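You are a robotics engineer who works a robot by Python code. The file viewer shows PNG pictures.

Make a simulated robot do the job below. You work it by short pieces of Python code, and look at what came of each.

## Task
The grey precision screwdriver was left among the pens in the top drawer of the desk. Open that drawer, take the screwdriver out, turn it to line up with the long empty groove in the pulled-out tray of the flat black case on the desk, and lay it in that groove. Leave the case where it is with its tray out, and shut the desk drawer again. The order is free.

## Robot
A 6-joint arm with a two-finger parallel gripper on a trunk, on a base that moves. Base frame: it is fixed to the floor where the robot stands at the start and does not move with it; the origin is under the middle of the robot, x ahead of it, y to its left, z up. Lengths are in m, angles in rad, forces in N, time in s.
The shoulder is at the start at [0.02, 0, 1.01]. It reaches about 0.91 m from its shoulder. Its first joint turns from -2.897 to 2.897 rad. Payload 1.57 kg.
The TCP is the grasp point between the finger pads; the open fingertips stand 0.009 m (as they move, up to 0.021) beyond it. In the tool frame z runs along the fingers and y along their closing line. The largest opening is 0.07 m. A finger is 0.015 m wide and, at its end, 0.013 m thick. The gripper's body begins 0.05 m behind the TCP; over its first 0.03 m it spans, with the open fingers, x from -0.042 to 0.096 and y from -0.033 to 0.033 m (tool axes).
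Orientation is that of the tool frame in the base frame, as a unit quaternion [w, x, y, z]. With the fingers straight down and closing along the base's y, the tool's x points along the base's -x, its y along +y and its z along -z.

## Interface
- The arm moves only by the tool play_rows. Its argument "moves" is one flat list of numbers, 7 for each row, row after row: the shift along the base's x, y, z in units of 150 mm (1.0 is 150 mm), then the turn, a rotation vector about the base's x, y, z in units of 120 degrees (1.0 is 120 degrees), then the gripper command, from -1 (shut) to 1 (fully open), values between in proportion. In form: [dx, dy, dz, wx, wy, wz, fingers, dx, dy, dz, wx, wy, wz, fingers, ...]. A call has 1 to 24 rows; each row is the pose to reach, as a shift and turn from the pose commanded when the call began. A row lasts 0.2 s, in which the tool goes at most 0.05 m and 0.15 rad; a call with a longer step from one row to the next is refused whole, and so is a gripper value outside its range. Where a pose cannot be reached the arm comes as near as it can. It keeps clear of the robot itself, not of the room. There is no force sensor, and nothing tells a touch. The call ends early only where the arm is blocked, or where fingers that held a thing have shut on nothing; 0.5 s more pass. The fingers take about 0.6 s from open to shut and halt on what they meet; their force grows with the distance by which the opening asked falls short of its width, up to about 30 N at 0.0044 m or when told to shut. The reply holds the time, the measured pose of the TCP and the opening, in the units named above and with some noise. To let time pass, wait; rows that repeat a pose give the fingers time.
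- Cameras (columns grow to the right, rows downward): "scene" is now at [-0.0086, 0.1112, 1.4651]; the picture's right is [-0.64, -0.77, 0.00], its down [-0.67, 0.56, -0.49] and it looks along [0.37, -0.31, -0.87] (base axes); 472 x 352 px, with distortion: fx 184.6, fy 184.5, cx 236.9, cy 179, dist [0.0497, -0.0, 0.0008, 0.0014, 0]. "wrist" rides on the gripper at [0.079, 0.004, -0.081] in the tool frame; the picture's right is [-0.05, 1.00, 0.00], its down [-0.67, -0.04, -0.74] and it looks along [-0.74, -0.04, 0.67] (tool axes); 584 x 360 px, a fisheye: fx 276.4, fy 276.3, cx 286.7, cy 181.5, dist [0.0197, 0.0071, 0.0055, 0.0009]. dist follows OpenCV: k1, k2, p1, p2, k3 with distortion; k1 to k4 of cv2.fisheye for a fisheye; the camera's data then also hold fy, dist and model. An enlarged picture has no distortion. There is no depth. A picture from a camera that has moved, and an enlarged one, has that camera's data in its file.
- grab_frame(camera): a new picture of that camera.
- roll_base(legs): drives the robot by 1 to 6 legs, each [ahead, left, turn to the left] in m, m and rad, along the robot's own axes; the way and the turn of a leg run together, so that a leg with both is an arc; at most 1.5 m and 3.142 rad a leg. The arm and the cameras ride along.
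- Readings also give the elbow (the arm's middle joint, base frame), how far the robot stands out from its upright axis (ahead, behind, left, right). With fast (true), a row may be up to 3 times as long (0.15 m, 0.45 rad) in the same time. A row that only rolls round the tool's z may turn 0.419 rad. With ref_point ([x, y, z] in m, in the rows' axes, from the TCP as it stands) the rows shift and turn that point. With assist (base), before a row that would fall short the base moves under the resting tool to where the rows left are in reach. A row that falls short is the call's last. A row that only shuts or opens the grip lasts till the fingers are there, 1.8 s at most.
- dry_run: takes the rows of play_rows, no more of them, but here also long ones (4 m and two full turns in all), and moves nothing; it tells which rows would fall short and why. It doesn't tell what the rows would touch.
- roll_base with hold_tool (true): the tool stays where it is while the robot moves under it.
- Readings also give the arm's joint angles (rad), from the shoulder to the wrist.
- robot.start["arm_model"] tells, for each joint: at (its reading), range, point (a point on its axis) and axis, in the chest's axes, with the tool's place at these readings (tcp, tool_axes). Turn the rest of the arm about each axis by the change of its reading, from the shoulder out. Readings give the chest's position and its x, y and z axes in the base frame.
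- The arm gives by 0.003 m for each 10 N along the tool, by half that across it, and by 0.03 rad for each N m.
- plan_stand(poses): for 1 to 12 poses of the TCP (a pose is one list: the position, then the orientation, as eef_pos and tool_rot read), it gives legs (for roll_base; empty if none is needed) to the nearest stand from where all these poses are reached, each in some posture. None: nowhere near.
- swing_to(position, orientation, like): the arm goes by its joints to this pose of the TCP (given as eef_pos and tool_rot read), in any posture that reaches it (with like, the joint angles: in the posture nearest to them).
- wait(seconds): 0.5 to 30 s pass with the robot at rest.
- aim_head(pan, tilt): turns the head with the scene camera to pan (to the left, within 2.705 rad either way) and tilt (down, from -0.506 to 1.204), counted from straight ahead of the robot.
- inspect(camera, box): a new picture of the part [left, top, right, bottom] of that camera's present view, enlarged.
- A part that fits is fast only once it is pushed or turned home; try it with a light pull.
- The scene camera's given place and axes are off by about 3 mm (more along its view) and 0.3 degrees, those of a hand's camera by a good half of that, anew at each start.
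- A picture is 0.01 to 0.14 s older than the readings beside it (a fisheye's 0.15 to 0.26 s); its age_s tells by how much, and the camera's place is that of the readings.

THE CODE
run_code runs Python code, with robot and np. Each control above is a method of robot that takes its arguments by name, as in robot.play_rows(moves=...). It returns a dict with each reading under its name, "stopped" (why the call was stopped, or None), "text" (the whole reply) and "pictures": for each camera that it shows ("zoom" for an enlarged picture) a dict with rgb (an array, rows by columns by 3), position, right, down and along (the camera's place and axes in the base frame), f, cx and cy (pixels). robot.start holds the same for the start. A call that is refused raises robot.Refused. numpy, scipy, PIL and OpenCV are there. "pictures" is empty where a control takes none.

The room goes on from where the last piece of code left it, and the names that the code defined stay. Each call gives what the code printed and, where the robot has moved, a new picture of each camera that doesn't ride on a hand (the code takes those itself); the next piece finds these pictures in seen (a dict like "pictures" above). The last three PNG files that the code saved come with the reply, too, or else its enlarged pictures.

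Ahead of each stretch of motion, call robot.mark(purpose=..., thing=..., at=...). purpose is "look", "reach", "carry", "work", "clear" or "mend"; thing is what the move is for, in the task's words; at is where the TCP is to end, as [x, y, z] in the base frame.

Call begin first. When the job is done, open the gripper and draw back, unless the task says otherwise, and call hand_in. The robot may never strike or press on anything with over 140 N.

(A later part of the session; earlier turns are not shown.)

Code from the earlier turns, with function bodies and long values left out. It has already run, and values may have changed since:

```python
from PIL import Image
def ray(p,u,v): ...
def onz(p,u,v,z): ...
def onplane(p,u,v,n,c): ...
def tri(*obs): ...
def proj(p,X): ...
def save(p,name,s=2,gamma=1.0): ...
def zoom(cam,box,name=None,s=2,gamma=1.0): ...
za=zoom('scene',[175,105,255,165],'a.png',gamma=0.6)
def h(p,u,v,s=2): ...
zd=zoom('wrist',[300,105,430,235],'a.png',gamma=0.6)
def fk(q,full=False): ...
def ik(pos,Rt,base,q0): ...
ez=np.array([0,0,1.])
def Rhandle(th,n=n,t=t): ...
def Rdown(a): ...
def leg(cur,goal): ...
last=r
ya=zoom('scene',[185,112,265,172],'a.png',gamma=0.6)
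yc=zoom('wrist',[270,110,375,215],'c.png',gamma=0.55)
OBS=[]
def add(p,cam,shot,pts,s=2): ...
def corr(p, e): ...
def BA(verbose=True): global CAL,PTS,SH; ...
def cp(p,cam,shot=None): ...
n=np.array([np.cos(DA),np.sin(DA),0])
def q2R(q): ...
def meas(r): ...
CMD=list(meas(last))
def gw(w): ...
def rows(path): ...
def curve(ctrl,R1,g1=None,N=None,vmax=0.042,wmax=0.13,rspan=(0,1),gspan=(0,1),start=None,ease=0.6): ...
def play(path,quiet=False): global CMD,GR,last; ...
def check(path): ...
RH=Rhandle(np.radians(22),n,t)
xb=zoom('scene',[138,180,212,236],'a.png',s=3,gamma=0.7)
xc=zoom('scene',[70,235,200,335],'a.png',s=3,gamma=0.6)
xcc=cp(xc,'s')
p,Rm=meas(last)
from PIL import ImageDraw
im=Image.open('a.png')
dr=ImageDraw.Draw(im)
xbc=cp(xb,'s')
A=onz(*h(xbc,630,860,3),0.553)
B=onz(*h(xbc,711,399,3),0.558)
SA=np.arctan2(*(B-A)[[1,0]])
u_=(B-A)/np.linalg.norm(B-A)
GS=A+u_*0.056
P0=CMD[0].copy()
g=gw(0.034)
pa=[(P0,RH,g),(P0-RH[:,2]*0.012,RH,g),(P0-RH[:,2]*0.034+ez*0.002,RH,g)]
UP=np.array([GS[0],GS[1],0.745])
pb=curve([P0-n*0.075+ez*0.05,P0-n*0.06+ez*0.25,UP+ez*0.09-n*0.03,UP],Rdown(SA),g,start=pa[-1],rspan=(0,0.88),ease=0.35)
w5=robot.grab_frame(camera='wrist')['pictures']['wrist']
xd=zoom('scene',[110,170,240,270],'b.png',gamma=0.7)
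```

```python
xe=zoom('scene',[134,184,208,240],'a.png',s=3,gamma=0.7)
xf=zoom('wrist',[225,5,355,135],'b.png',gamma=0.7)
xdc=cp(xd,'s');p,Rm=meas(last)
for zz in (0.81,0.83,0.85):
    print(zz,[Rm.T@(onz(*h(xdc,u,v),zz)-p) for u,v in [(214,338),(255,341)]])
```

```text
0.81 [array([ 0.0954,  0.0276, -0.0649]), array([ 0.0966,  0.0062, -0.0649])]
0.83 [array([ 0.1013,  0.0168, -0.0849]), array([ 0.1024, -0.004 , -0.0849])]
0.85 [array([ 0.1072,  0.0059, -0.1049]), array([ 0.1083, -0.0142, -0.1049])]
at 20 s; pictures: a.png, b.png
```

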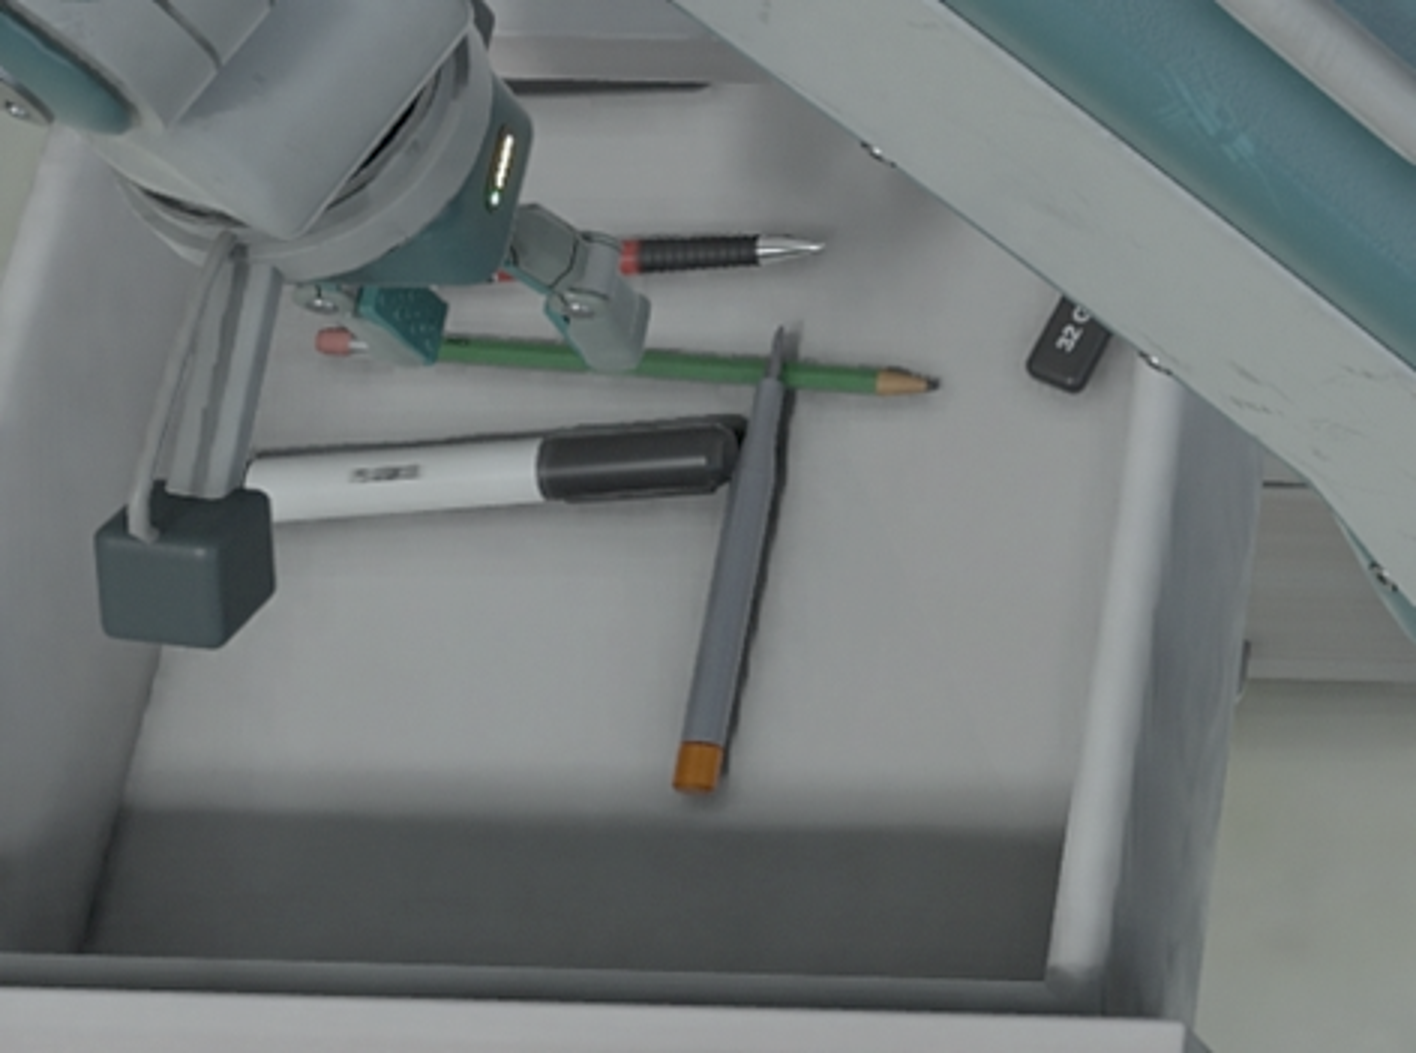

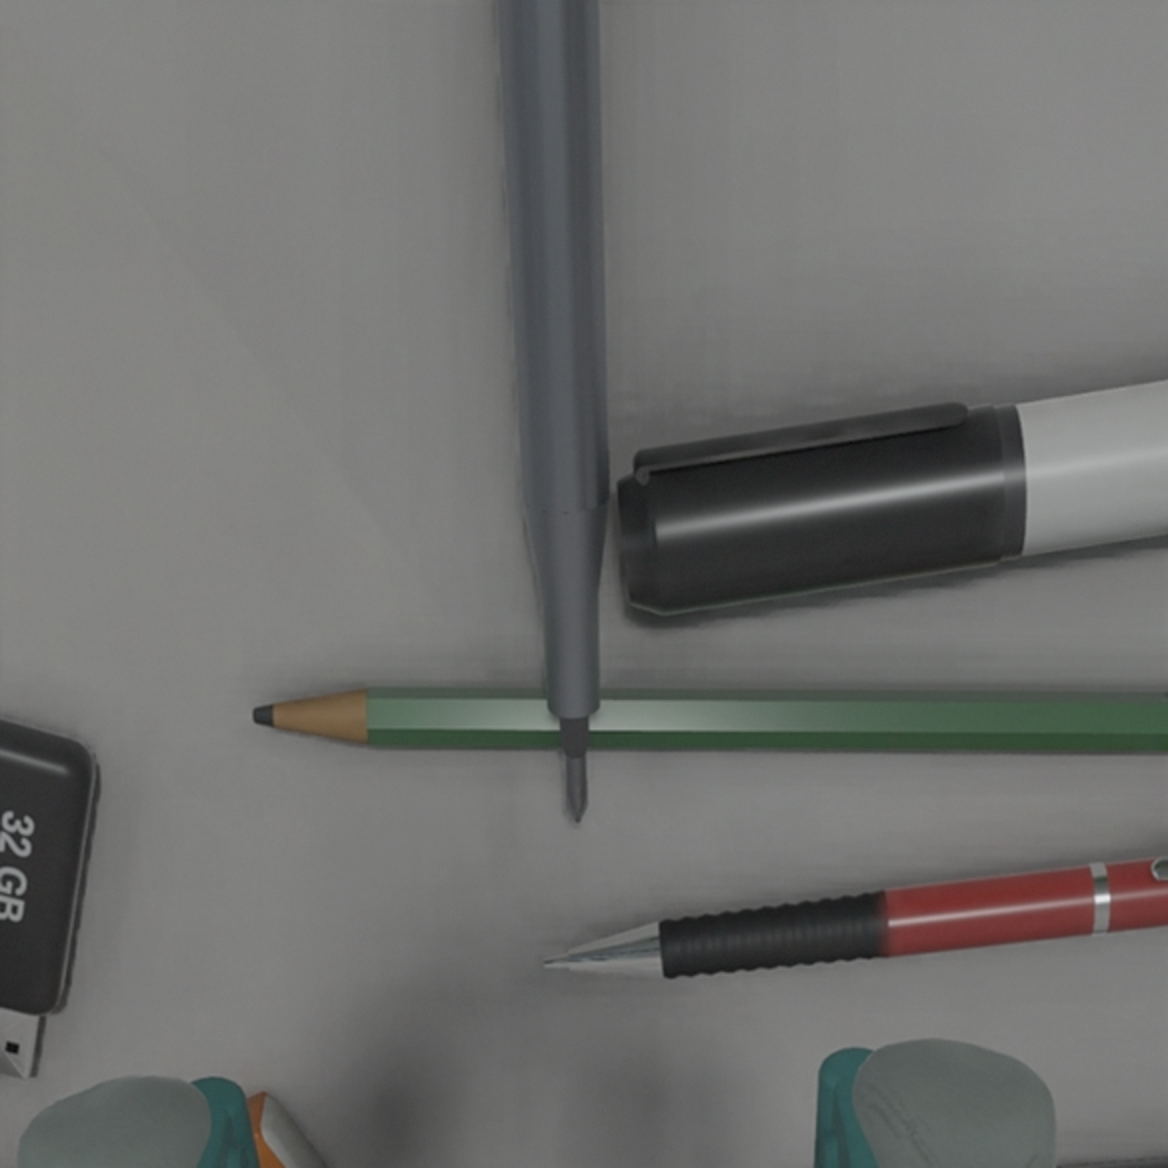

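```python
add(xe,'s','s5',dict(stip=(782,327),ptip=(937,384),pcone=(877,380),btip=(826,246),bcone=(758,250),mk=(539,468)),s=3)
add(xf,'w','w5',dict(stip=(578,822),ptip=(253,715),pcone=(368,717),btip=(543,964),bcone=(661,949),mk=(1021,479)))
add(xd,'s','s5',dict(dc=(71,104),dcb=(91,121)))
add(w5,'w','w5',dict(dc=(1063,407),dcb=(1041,368)))
BA(False);print(CAL)
for k in ('stip','ptip','pcone','btip','bcone','mk','dc','dcb','h1p','df','em','ep'):print(k,PTS[k])
xec=cp(xe,'s','s5');xfc=cp(xf,'w','w5')
for z in (0.55,0.555,0.56):
    print(z,onz(*h(xec,694,787,3),z),onz(*h(xfc,548,0),z),onz(*h(xfc,567,505),z),np.linalg.norm(onz(*h(xfc,498,0),z)-onz(*h(xfc,599,0),z)))
```

```text
{'s': array([ 0.0001, -0.001 , -0.004 , -0.0076, -0.002 , -0.0036]), 'w': array([ 0.0014, -0.0003,  0.0018, -0.0017, -0.0014, -0.0002])}
stip [0.314  0.0059 0.5629]
ptip [ 0.3046 -0.04    0.5571]
pcone [ 0.3027 -0.0239  0.5591]
btip [0.3407 0.0027 0.558 ]
bcone [0.3358 0.0203 0.5598]
mk [0.2625 0.0564 0.5674]
dc [0.3011 0.2182 0.7179]
dcb [0.3006 0.2179 0.6955]
h1p [0.3476 0.0833 0.5841]
df [ 0.7605 -0.1918  0.7256]
em [ 0.7602 -0.232   0.7324]
ep [ 0.7665 -0.1711  0.7325]
0.55 [ 0.1887 -0.0052  0.55  ] [ 0.2222 -0.0044  0.55  ] [0.2763 0.0017 0.55  ] 0.011292735041837868
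0.555 [ 0.1876 -0.0071  0.555 ] [ 0.2212 -0.0045  0.555 ] [0.2743 0.0015 0.555 ] 0.011088101031570935
0.56 [ 0.1866 -0.0091  0.56  ] [ 0.2202 -0.0045  0.56  ] [0.2723 0.0014 0.56  ] 0.010883467021304005
at 20 s; pictures: none, as the robot has not moved
```

```python
ycc=cp(yc,'w','w1');yac=cp(ya,'s','s1');zac=cp(za,'s','s0');zdc=cp(zd,'w','w0')
def crop(p,box,name,k=6,lo=0,hi=70):
    im=p['rgb'].astype(float)
    im=np.clip((im-lo)/(hi-lo),0,1)**0.8*255
    l,t_,r_,b=box
    Image.fromarray(im[t_:b,l:r_].astype(np.uint8)).resize(((r_-l)*k,(b-t_)*k),Image.BICUBIC).save(name)
crop(yc,(30,370,230,530),'a.png',6,0,40)
crop(yc,(340,200,540,360),'b.png',6,0,40)
crop(ya,(150,20,300,180),'c.png',7,0,60)
```

```text
at 20 s; pictures: a.png, b.png, c.png
```

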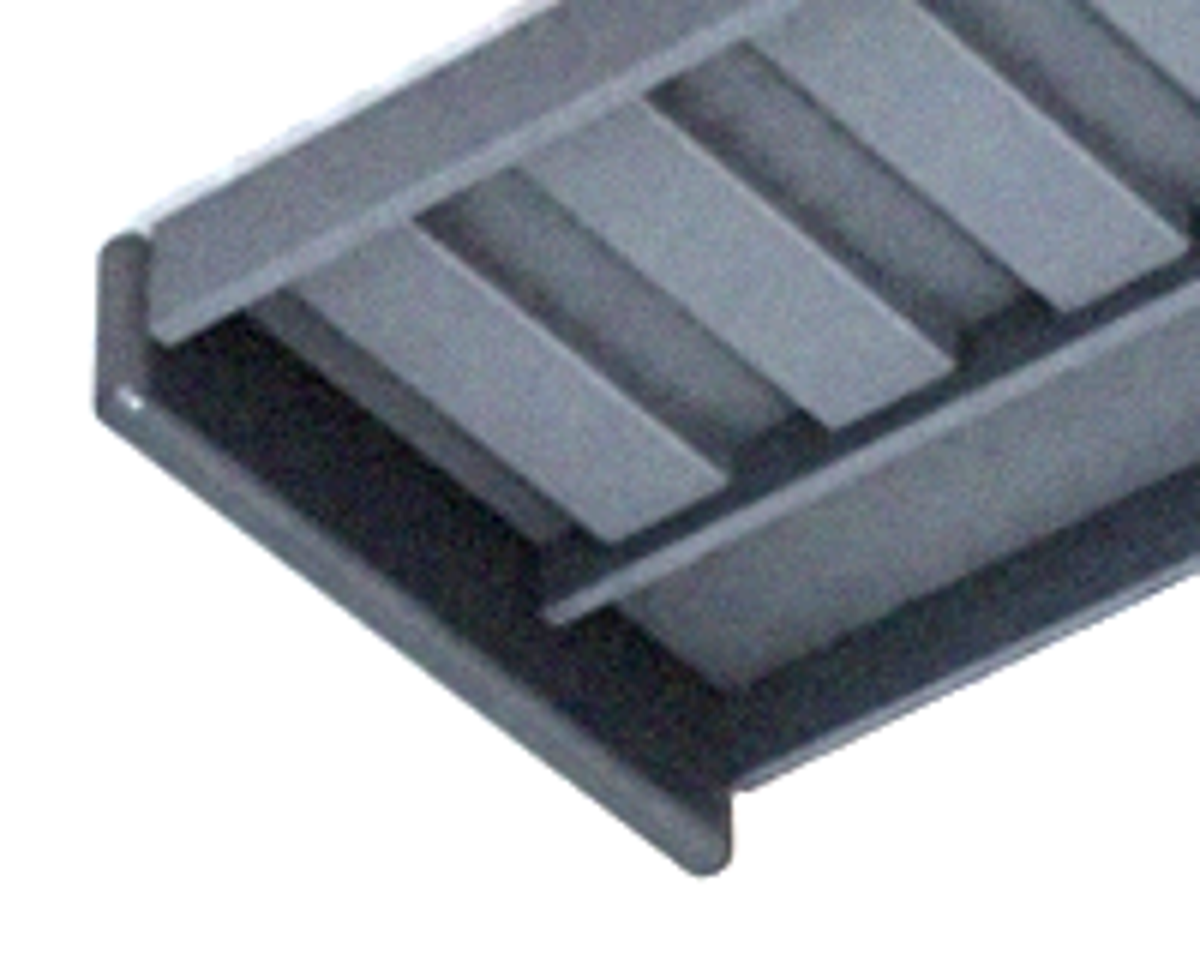

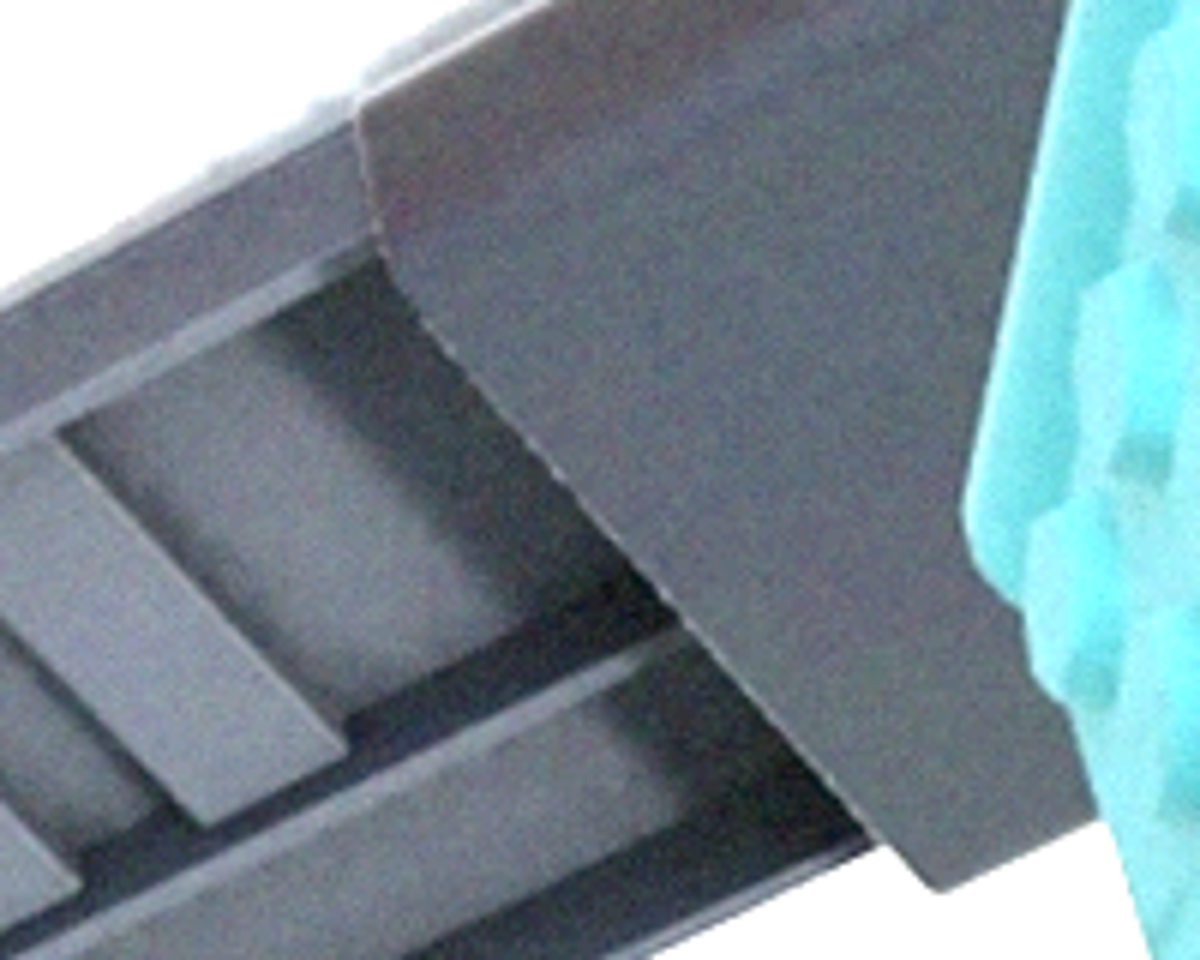

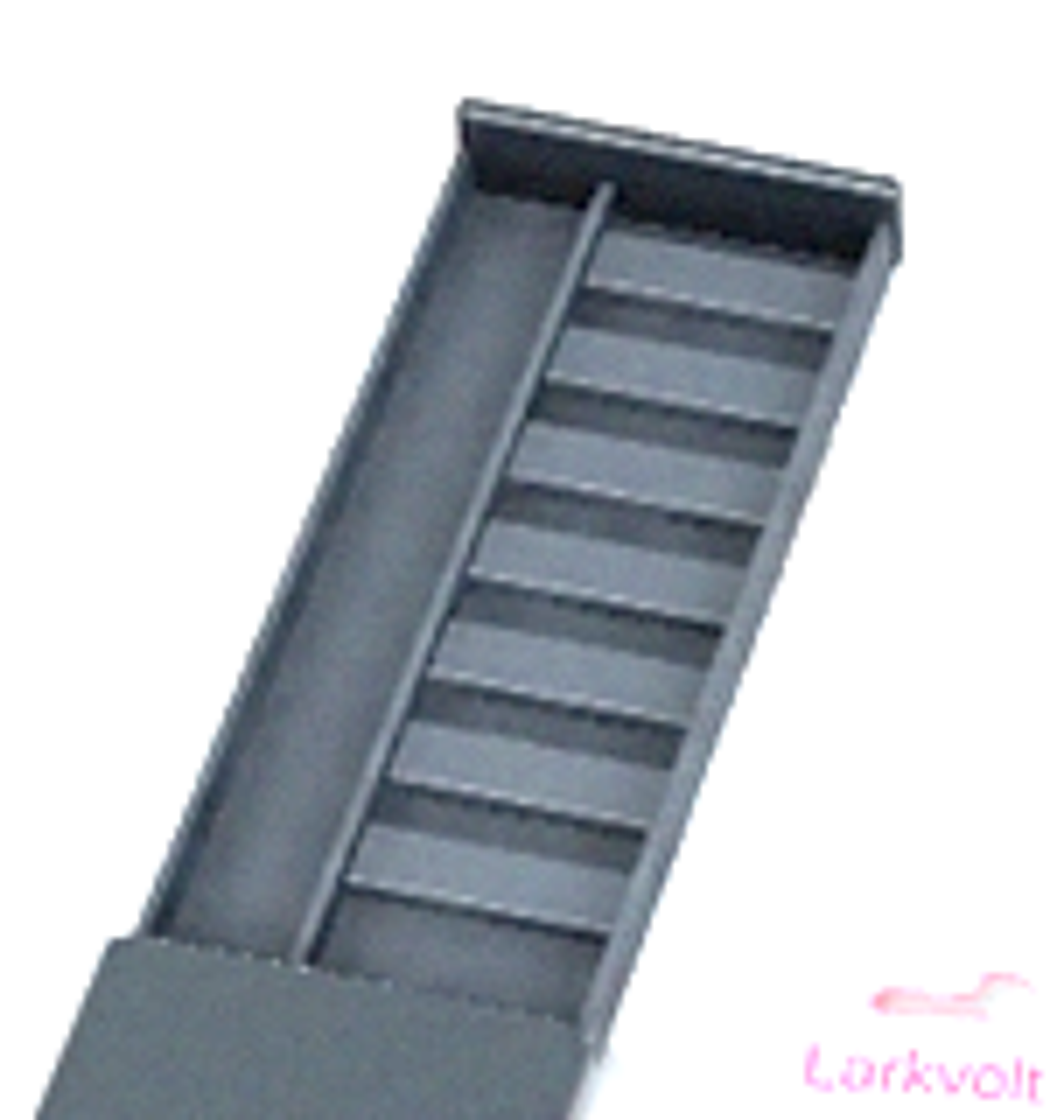

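```python
def hc(p,u,v,box,k): return (p,box[0]+(u+.5)/k-.5,box[1]+(v+.5)/k-.5)
Ca=lambda u,v:hc(ycc,u,v,(30,370),6);Cb=lambda u,v:hc(ycc,u,v,(340,200),6);Cc=lambda u,v:hc(yac,u,v,(150,20),7)
print('div top far',tri(Ca(548,619),Cc(608,183)))
print('floor corner',tri(Ca(740,693),Cc(474,190)))
print('rib1',tri(Ca(730,482),Cc(584,283)))
print('rib7',tri(Cb(348,752),Cc(345,880)))
print('wall -y top far',tri(Ca(160,343),Cc(888,222)))
fc=tri(Ca(740,693),Cc(474,190))[0]
r1=tri(Ca(730,482),Cc(584,283))[0];r7=tri(Cb(348,752),Cc(345,880))[0]
ga=np.arctan2(*(r1-r7)[[1,0]]);print(ga)
gu=np.array([np.cos(ga),np.sin(ga),0]);gv=np.array([-np.sin(ga),np.cos(ga),0])
print('wall top',onplane(*Ca(738,783),gv,gv@fc),onplane(*Cb(850,845),gv,gv@fc))
for z in (0.733,0.735): print('sleeve',z,[(onz(*c_,z)-fc)@gu for c_ in (Cb(685,620),Cb(900,862),Cc(300,967),Cc(160,942))])
print('width',(fc-r1)@gv)
```

```text
div top far (array([ 0.7613, -0.1918,  0.7258]), [0.0002, 0.0002])
floor corner (array([ 0.762 , -0.173 ,  0.7212]), [0.0003, 0.0003])
rib1 (array([ 0.7455, -0.1911,  0.7232]), [0.0, 0.0])
rib7 (array([ 0.6384, -0.1788,  0.7233]), [0.0, 0.0])
wall -y top far (array([ 0.7564, -0.2309,  0.7289]), [0.0001, 0.0001])
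-0.11427504279720165
wall top [ 0.7623 -0.1731  0.7282] [ 0.62   -0.1567  0.7286]
sleeve 0.733 [np.float64(-0.14583270422729736), np.float64(-0.14599106625614452), np.float64(-0.14513027643120177), np.float64(-0.1456879078738949)]
sleeve 0.735 [np.float64(-0.14652161130124638), np.float64(-0.14667906729309182), np.float64(-0.14673455182544506), np.float64(-0.14729066819849262)]
width 0.019871925544552152
at 20 s; pictures: none, as the robot has not moved
```

```python
A=np.array([0.1868,-0.0086,0.559]);B=PTS['stip']
u_=(B-A)/np.linalg.norm(B-A);SA=np.arctan2(u_[1],u_[0]);GS=A+u_*0.054;print(GS,SA,np.linalg.norm(B-A))
CMD[0]=CMD[0]+np.array([0.001,0.0008,0.0002])
path=curve([np.array([GS[0],GS[1],0.625])],Rdown(SA-0.002),gw(0.028),vmax=0.03)
r=play(path)
w6=robot.grab_frame(camera='wrist')['pictures']['wrist'];save(w6,'a.png',2,0.7)
xg=zoom('wrist',[180,0,390,210],'b.png',gamma=0.7)
xh=zoom('scene',[134,184,208,240],'c.png',s=3,gamma=0.7)
```

```text
[ 0.2404 -0.0025  0.5607] 0.11351052875810483 0.12808799202216248
time_s: 21.6
eef_pos: [0.2417, -0.0044, 0.6241]
tool_rot: [-0.001, -0.058, 0.998, -0.004]
width: 0.028
joint angles: [-0.415, 1.035, 0.0, 1.913, -0.005, 0.201, 1.136]
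elbow: [0.2061, -0.105, 1.1613]
joints allow a turn about the tool's z of: [1.92, -4.189]
robot x, y, heading: [0.0888, -0.435, 0.831]
stands out: [0.476, 0.366, 0.334, 0.317]
chest position: [0.0882, -0.431, 1.0096]
chest axes: [[0.6746, 0.7382, -0.0015], [-0.7382, 0.6746, -0.0016], [-0.0002, 0.0021, 1.0]]
head pan, tilt: [-0.695, 1.061]
err [ 0.0013 -0.0019 -0.0009] [-0.0081  0.0016  0.0046] width 0.028
at 22 s; pictures: scene, a.png, b.png, c.png
```

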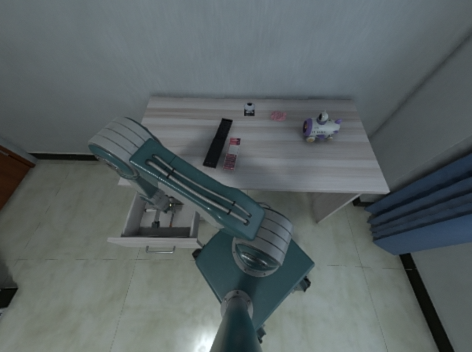

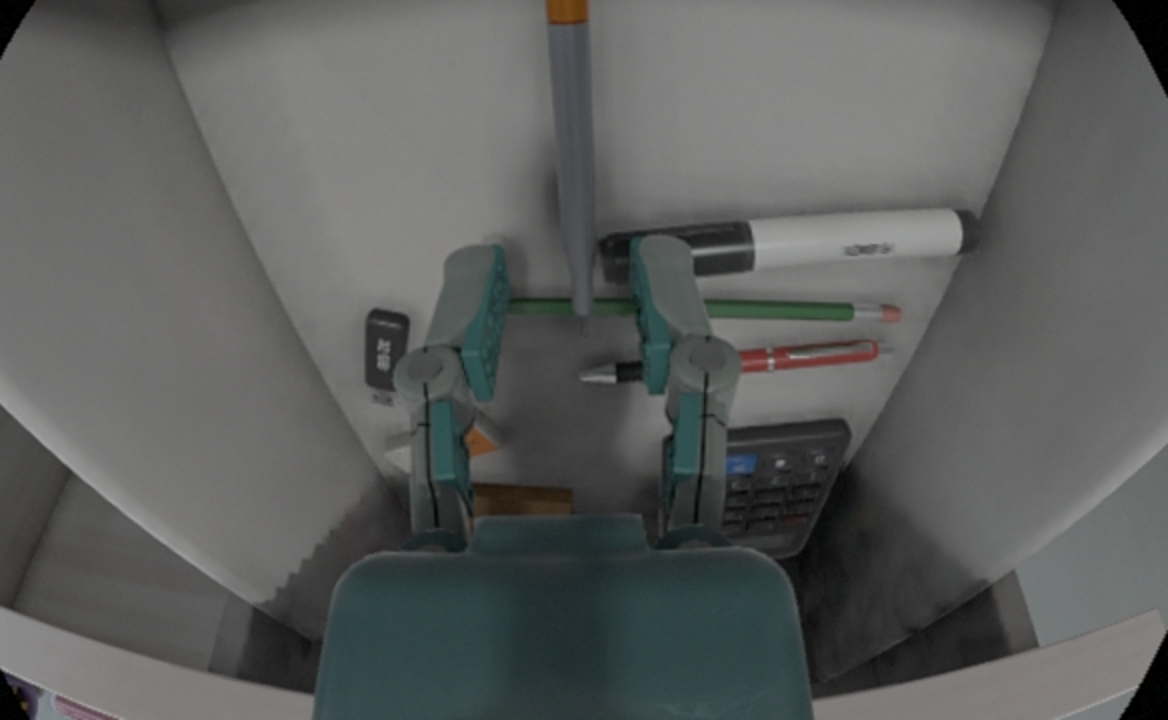

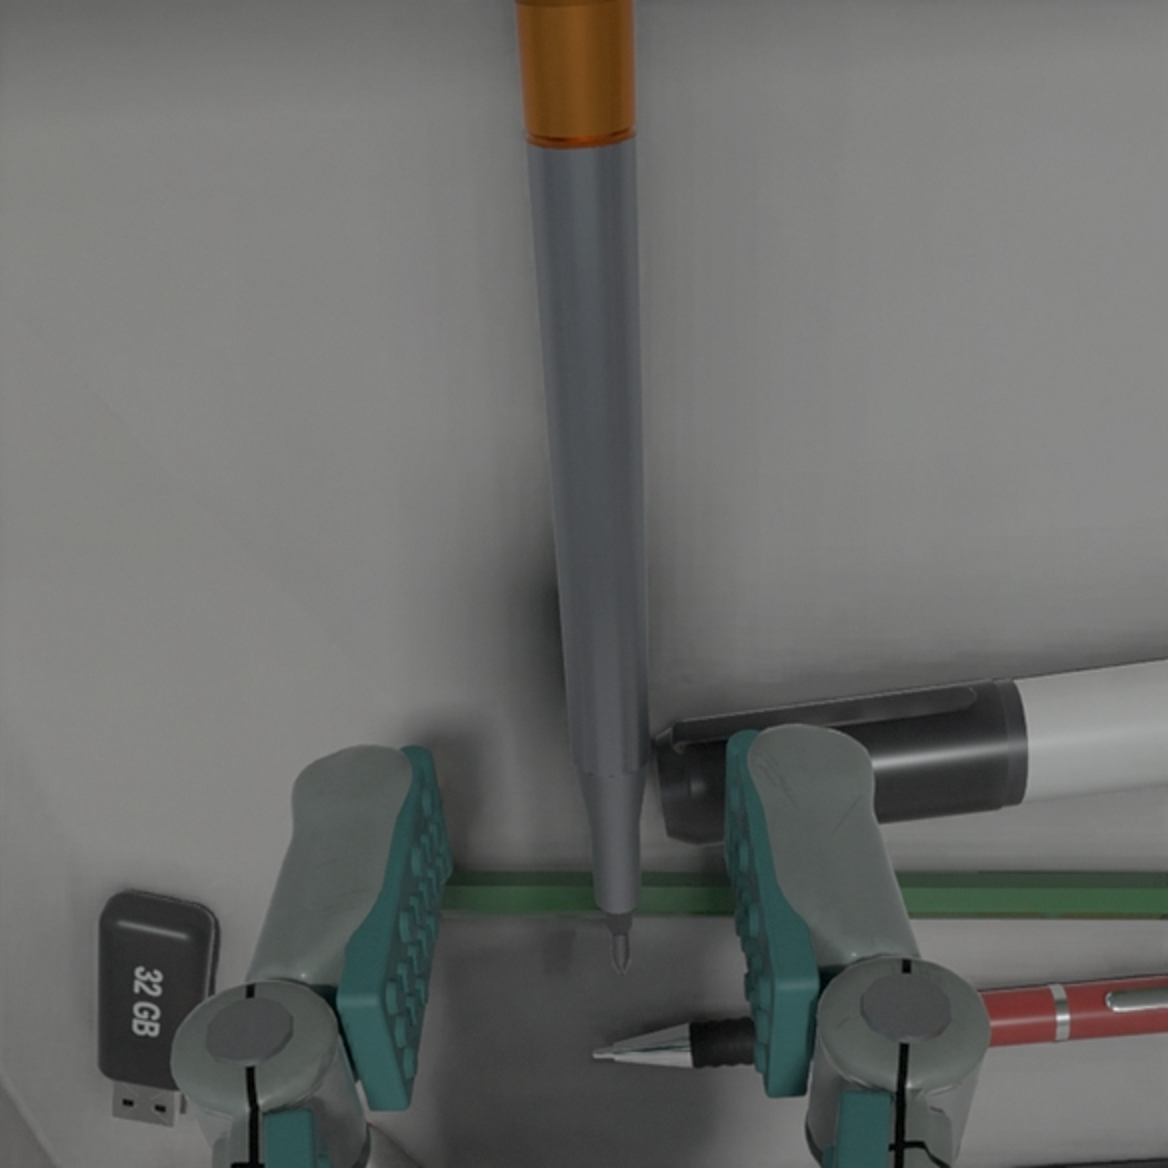

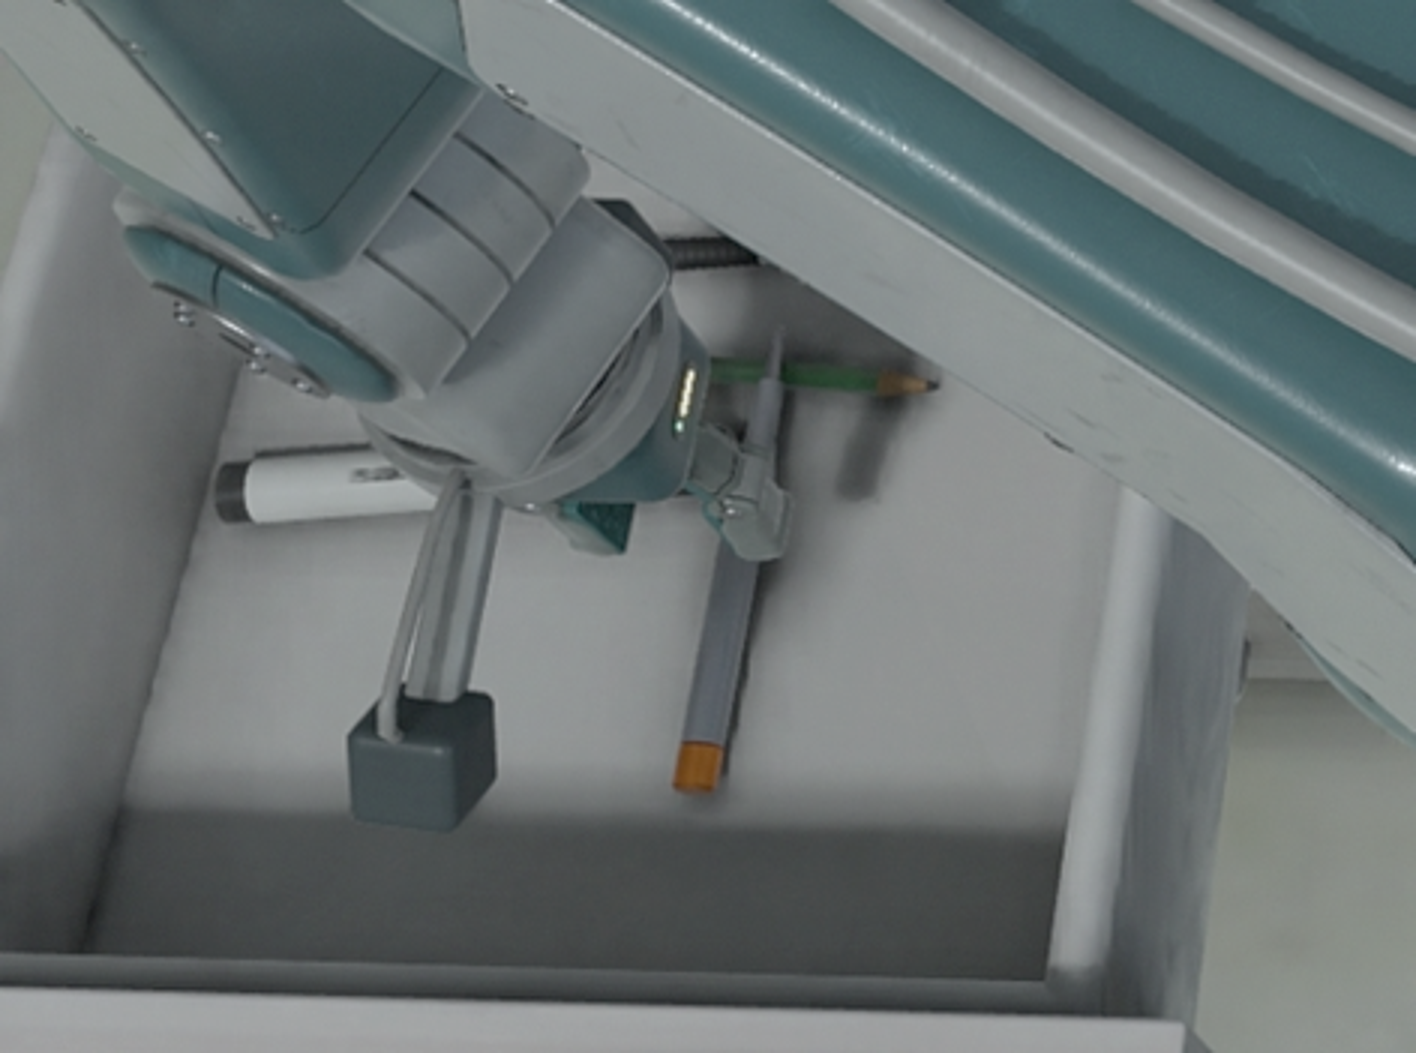

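```python
add(xg,'w','w6',dict(stip=(622,973),btip=(593,1055),bcone=(691,1046),mk=(1025,742),ring=(581,148)))
add(xe,'s','s5',dict(ring=(702,741)),s=3)
add(xh,'s','s6',dict(ring=(702,741),ptip=(937,385)),s=3)
BA(False);print(CAL,SH['w6'],SH['w5'])
for k in ('stip','ptip','btip','bcone','mk','ring','df'):print(k,PTS[k])
p,Rm=meas(last);xgc=cp(xg,'w');xhc=cp(xh,'s','s6')
def intool(pic,pose):
    p,Rm=pose;q=dict(pic);q['position']=Rm.T@(pic['position']-p)
    for k in('right','down','along'):q[k]=Rm.T@pic[k]
    return q
xt=intool(xgc,(p,Rm));print(xt['position'],intool(xg,(p,Rm))['position'])
for xx in (0.0075,0.009):
    print(xx,[onplane(*h(xt,u,v),[1,0,0],xx) for u,v in [(250,1028),(905,1005),(415,745),(745,729),(409,1107),(768,1096)]])
print('pad face',[onplane(*h(xt,u,v),[0,1,0],yy) for u,v,yy in [(428,752,-.0145),(729,740,.0145),(452,868,-.0145),(724,850,.0145)]])
xgc=cp(xg,'w','w6')
print([onz(*h(xgc,u,v),z) for u,v,z in [(574,0,.559),(581,142,.5593),(596,450,.5604),(610,765,.5617)]])
st=intool(xhc,(p,Rm))
print('screw',tri(h(xt,250,1028),h(st,736,511,3)),'pad tip',tri(h(xt,735,733),h(st,623,553,3)))
```

```text
{'s': array([ 0.0004, -0.0008, -0.0039, -0.0075, -0.0019, -0.0045]), 'w': array([ 0.0018, -0.0002,  0.0015, -0.0012, -0.0014, -0.0005])} [ 0.0005  0.0003  0.     -0.0003  0.0005  0.    ] [-0.0005 -0.0002  0.0001  0.0005 -0.001  -0.    ]
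stip [0.3145 0.0057 0.561 ]
ptip [ 0.3049 -0.0404  0.5555]
btip [0.341  0.0023 0.5568]
bcone [0.3368 0.0201 0.5572]
mk [0.264  0.0577 0.5617]
ring [ 0.1993 -0.0073  0.5572]
df [ 0.76   -0.1918  0.7257]
[ 0.0784  0.0058 -0.083 ] [ 0.0795  0.0041 -0.0841]
0.0075 [array([ 0.0075, -0.0249, -0.0191]), array([ 0.0075,  0.025 , -0.0192]), array([ 0.0075, -0.0156,  0.0164]), array([0.0075, 0.0157, 0.0166]), array([ 0.0075, -0.0118, -0.0273]), array([ 0.0075,  0.014 , -0.0274])]
0.009 [array([ 0.009 , -0.0243, -0.0205]), array([ 0.009 ,  0.0246, -0.0205]), array([ 0.009 , -0.0152,  0.0143]), array([0.009 , 0.0155, 0.0145]), array([ 0.009 , -0.0114, -0.0285]), array([ 0.009 ,  0.0138, -0.0286])]
pad face [array([ 0.0067, -0.0145,  0.0163]), array([0.0044, 0.0145, 0.0193]), array([-0.009 , -0.0145,  0.0175]), array([-0.0118,  0.0145,  0.0218])]
[array([ 0.1874, -0.0086,  0.559 ]), array([ 0.1984, -0.0073,  0.5593]), array([ 0.2281, -0.004 ,  0.5604]), array([0.2717, 0.0006, 0.5617])]
screw (array([ 0.0075, -0.0256, -0.0183]), [0.0008, 0.0008]) pad tip (array([0.0076, 0.0143, 0.0168]), [0.0007, 0.0007])
at 22 s; pictures: none, as the robot has not moved
```

```python
OBS[:]=[o for o in OBS if o[0] not in('ring','mk')]
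add(xf,'w','w5',dict(uh=(12,1047),u2=(17,852),bring=(1101,898)))
add(xg,'w','w6',dict(uh=(161,1109),u2=(148,990),bring=(1061,1012),ring=(581,140)))
add(xe,'s','s5',dict(u2=(1074,330),ring=(702,744)),s=3)
add(w6,'w','w6',dict(dcb=(1157,611)))
BA(False);print(CAL,SH['w6'],SH['w5'])
for k in ('stip','ptip','btip','bcone','ring','uh','u2','bring','df','dcb'):print(k,PTS[k])
print(tri(h(cp(xf,'w'),578,822),h(cp(xg,'w'),622,973)))
# scale only: the same two marks from both heights
for z in (0.552,0.556,0.56,0.564):
    print(z,np.linalg.norm(onz(*h(cp(xf,'w'),12,1047),z)-onz(*h(cp(xf,'w'),1099,898),z)),np.linalg.norm(onz(*h(cp(xg,'w'),161,1109),z)-onz(*h(cp(xg,'w'),1060,1012),z)))
```

```text
{'s': array([ 0.    , -0.0009, -0.0054, -0.0077, -0.0013, -0.0037]), 'w': array([ 0.0017, -0.0001,  0.0007, -0.0018, -0.0021, -0.0006])} [ 0.0004  0.0005 -0.0005 -0.0006  0.0009  0.0001] [-0.0006 -0.0004  0.0005  0.0005 -0.0011 -0.0003]
stip [0.3138 0.0054 0.5623]
ptip [ 0.3041 -0.0407  0.5569]
btip [0.3402 0.002  0.5581]
bcone [0.336  0.0198 0.5585]
ring [ 0.1979 -0.0076  0.5586]
uh [ 0.3595 -0.0804  0.5605]
u2 [ 0.3244 -0.0752  0.5617]
bring [0.3237 0.0847 0.557 ]
df [ 0.7607 -0.1921  0.7259]
dcb [0.3009 0.2186 0.6945]
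(array([0.316 , 0.0057, 0.5593]), [0.0008, 0.0008])
0.552 0.17375364002601984 0.17621101745531714
0.556 0.17122496761027428 0.17168809448396485
0.56 0.16869629519452875 0.1671651715126126
0.564 0.1661676227787833 0.16264224854126047
at 22 s; pictures: none, as the robot has not moved
```

```python
p,Rm=meas(last)
goal=np.array([0.2420,-0.0026,0.5750])
T=CMD[0]+goal-p
path=curve([T],CMD[1],gw(0.024),vmax=0.016,ease=0.9)
path+= [(T,CMD[1],-1)]
r=play(path)
pose7=meas(last)
w7=robot.grab_frame(camera='wrist')['pictures']['wrist'];save(w7,'a.png',2,0.7)
xi=zoom('wrist',[170,10,400,240],'b.png',gamma=0.7)
xj=zoom('scene',[140,188,214,244],'c.png',s=3,gamma=0.7)
```

```text
time_s: 23.4
eef_pos: [0.2416, -0.0032, 0.5777]
tool_rot: [-0.001, -0.055, 0.998, -0.003]
width: 0.0113
joint angles: [-0.415, 1.164, 0.0, 1.824, -0.003, 0.159, 1.14]
elbow: [0.214, -0.0889, 1.121]
joints allow a turn about the tool's z of: [1.92, -4.189]
robot x, y, heading: [0.0889, -0.435, 0.831]
stands out: [0.478, 0.366, 0.334, 0.317]
chest position: [0.0883, -0.431, 1.0096]
chest axes: [[0.6746, 0.7382, -0.0015], [-0.7382, 0.6746, -0.0016], [-0.0002, 0.0021, 1.0]]
head pan, tilt: [-0.695, 1.061]
err [ 0.0009 -0.0025  0.0018] [-0.0061  0.0017 -0.0014] width 0.0113
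at 23 s; pictures: scene, a.png, b.png, c.png
```

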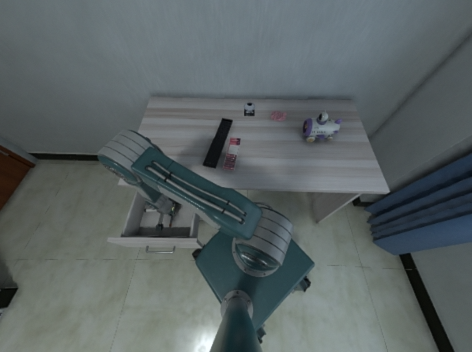

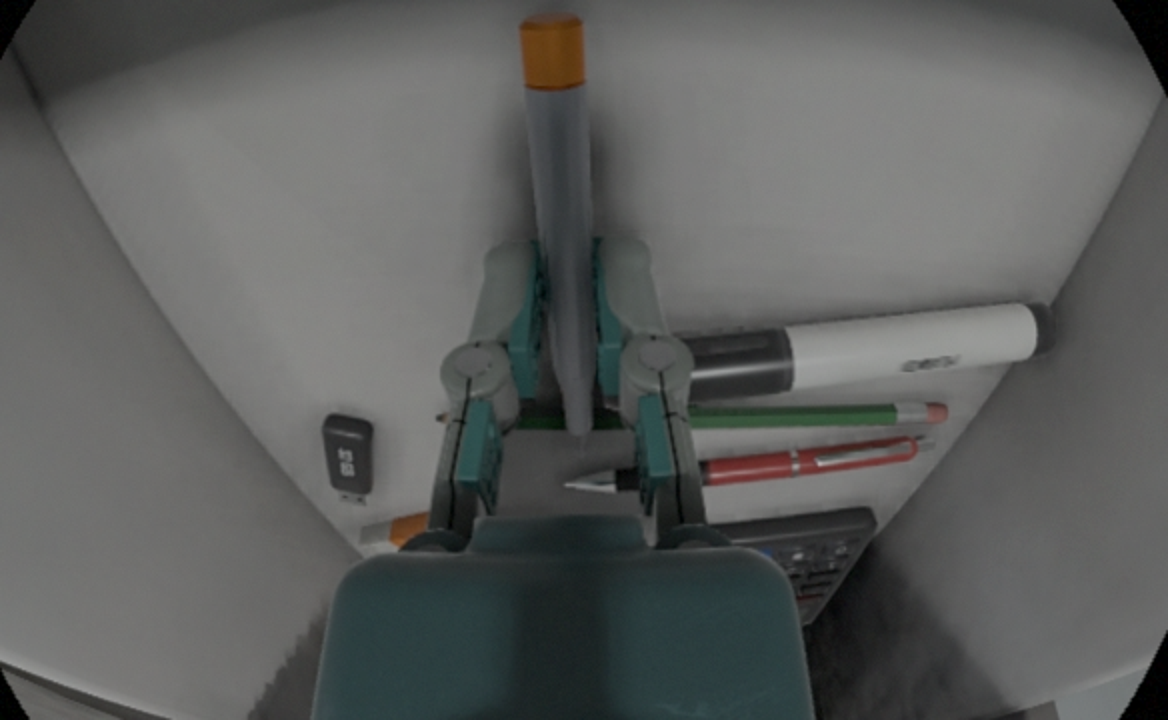

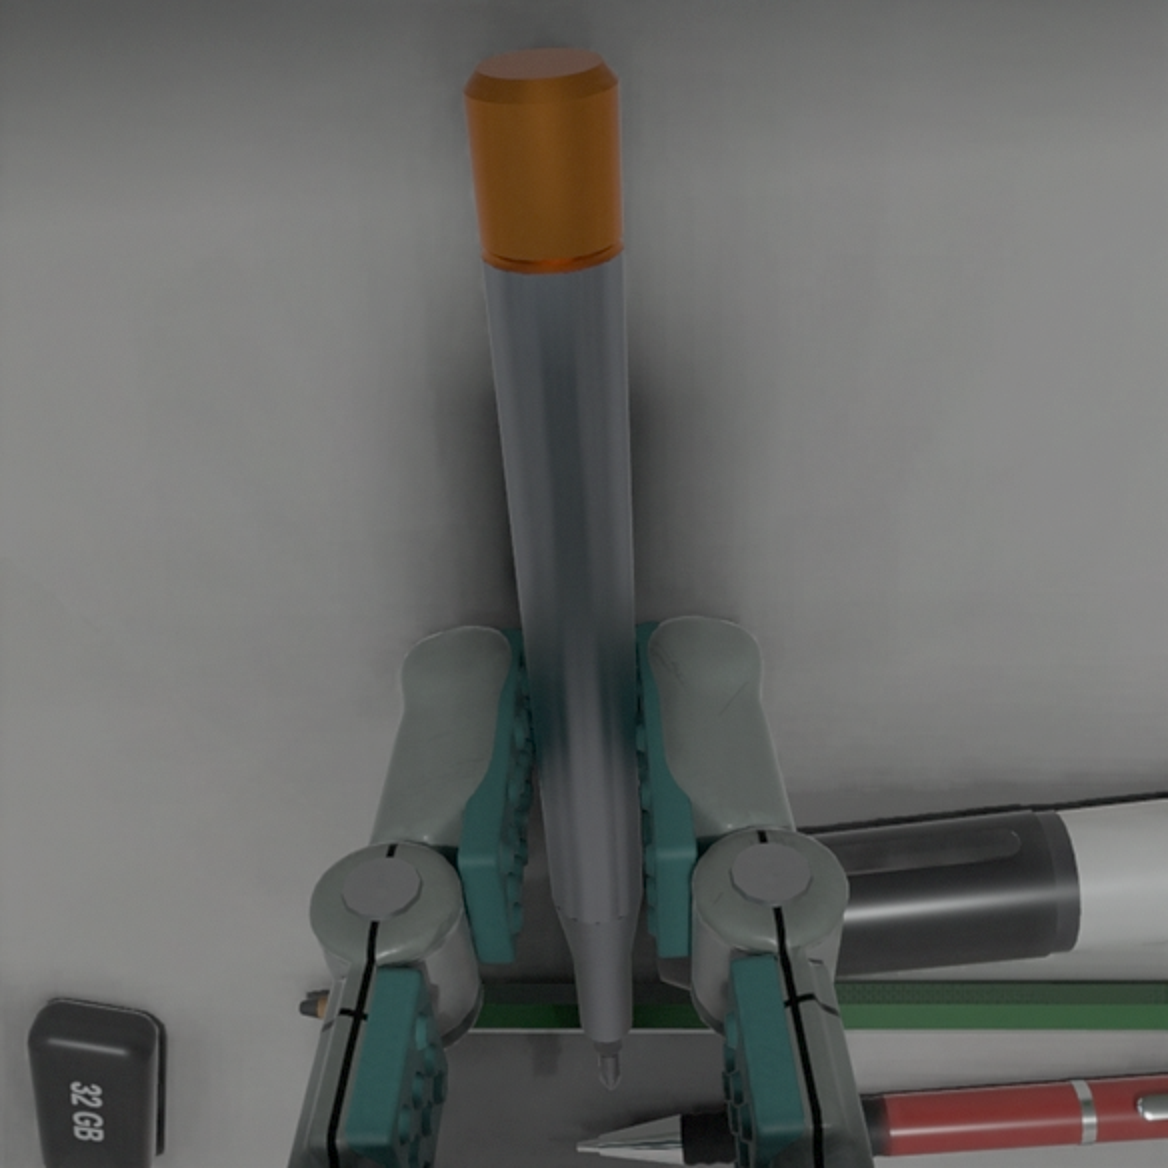

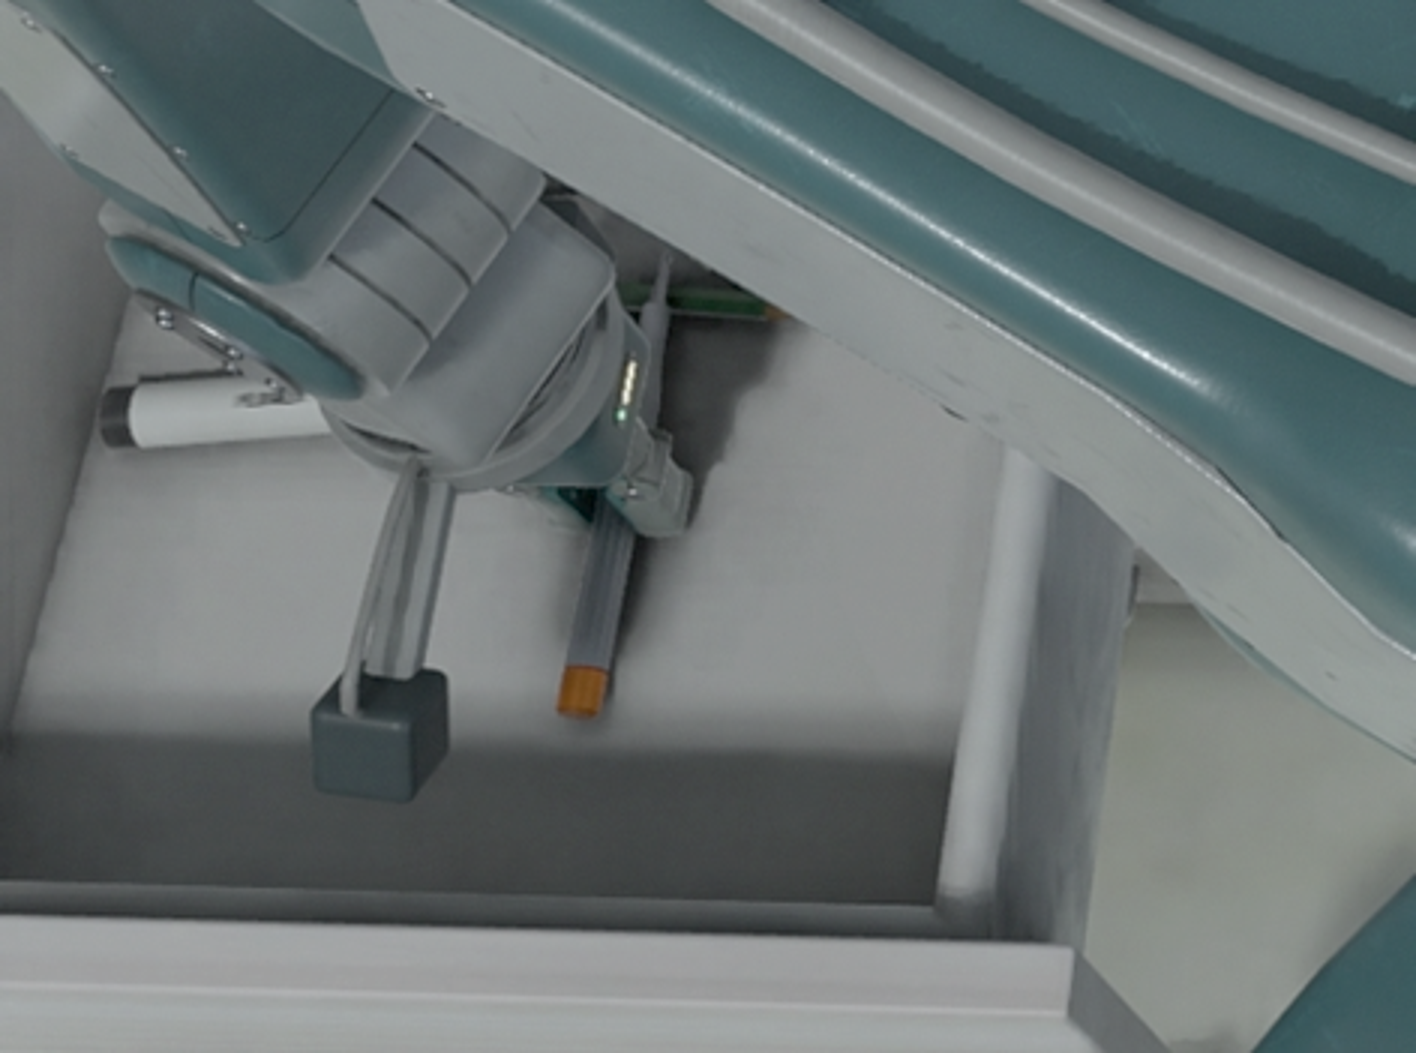

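```python
def edges(p,v,u0,u1):
    row=p['rgb'][v//2-2:v//2+3].astype(float).mean(0)
    return row
def wid(p,a,b,z):
    o,d1=ray(*h(p,*a));o,d2=ray(*h(p,*b));m=(d1+d2)/2
    # perpendicular distance to an axis along u_
    ax=np.array([np.cos(SA),np.sin(SA),0.03]);ax/=np.linalg.norm(ax)
    X=o+m*(z-o[2])/m[2];e=lambda d:(d-ax*(d@ax))
    dist=np.linalg.norm(e(X-o));ang=np.arccos(e(d1)@e(d2)/np.linalg.norm(e(d1))/np.linalg.norm(e(d2)))
    return round(2*dist*np.sin(ang/2)*1000,2)
def capedges(p,v):
    row=p['rgb'][v-2:v+3].astype(float).mean(0);c=row[:,2]
    sat=row[:,0]-row[:,2];i=np.where(sat>12)[0];l,r_=i.min(),i.max()
    def sub(a,b):
        seg=c[a:b+1];f=(seg-seg[0])/(seg[-1]-seg[0]);return a+(1-f).sum()-0.5
    return sub(l-4,l+3)*2+.5,sub(r_-3,r_+4)*2+.5
e6=capedges(xg,40);e7=capedges(xi,90);print(e6,e7)
for z in (0.555,0.557,0.559,0.561,0.563):
    print(z,wid(cp(xg,'w'),(e6[0],80),(e6[1],80),z),wid(cp(xi,'w'),(e7[0],180),(e7[1],180),z))
add(xi,'w','w7',dict(u2=(87,1106),bring=(1086,1112),btip=(577,1148),bcone=(681,1140),ptip=(299,1005),ring=(553,255),stip=(611,1089)))
BA(False);print(CAL,SH['w7'],SH['w6'],SH['w5'])
for k in ('stip','ptip','btip','bcone','ring','uh','u2','bring','df','dcb'):print(k,PTS[k])
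xit=intool(cp(xi,'w'),pose7);print(xit['position'],xi['position'],w7['position'])
for k in('ring','stip'):print(pose7[1].T@(PTS[k]-pose7[0]))
print([onplane(*h(xit,u,v),[1,0,0],0.0075) for u,v in [(382,886),(771,873),(515,629),(642,623)]])
for i in range(3):
    rr=robot.grab_frame(camera='wrist');print(rr['pictures']['wrist']['position'],rr.get('eef_pos'))
xk=zoom('wrist',[250,105,320,175],'a.png',gamma=0.6)
xl=zoom('scene',[163,205,183,220],'b.png',gamma=0.6)
```

```text
(np.float64(521.3677042801556), np.float64(634.596)) (np.float64(473.8238866396761), np.float64(620.3))
0.555 11.21 11.53
0.557 11.07 11.31
0.559 10.92 11.08
0.561 10.77 10.86
0.563 10.63 10.63
{'s': array([-0.    , -0.0007, -0.005 , -0.0078, -0.0012, -0.0038]), 'w': array([ 0.0019, -0.0001,  0.0007, -0.0015, -0.002 , -0.0009])} [ 0.0003  0.      0.0003 -0.0001  0.0015 -0.0007] [ 0.0004  0.0005 -0.0007 -0.0006 -0.0003  0.0006] [-0.0008 -0.0004  0.0003  0.0006 -0.0015 -0.0002]
stip [0.3133 0.0053 0.5628]
ptip [ 0.3041 -0.0412  0.5563]
btip [0.34   0.0017 0.5582]
bcone [0.336  0.0194 0.5583]
ring [ 0.1982 -0.0071  0.5568]
uh [ 0.3591 -0.0805  0.5608]
u2 [ 0.3235 -0.0753  0.5629]
bring [0.323  0.0842 0.5577]
df [ 0.7603 -0.1922  0.7258]
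dcb [0.3006 0.2182 0.6946]
[ 0.079   0.0065 -0.0799] [ 0.1621 -0.0068  0.6583] [ 0.1621 -0.0068  0.6583]
[0.0435 0.001  0.021 ]
[-0.0722  0.0007  0.0147]
[array([ 0.0075, -0.0156, -0.0147]), array([ 0.0075,  0.0171, -0.0147]), array([ 0.0075, -0.006 ,  0.0211]), array([0.0075, 0.0073, 0.0212])]
[ 0.1621 -0.0068  0.6583] None
[ 0.1621 -0.0068  0.6583] None
[ 0.1621 -0.0068  0.6583] None
at 23 s; pictures: a.png, b.png
```

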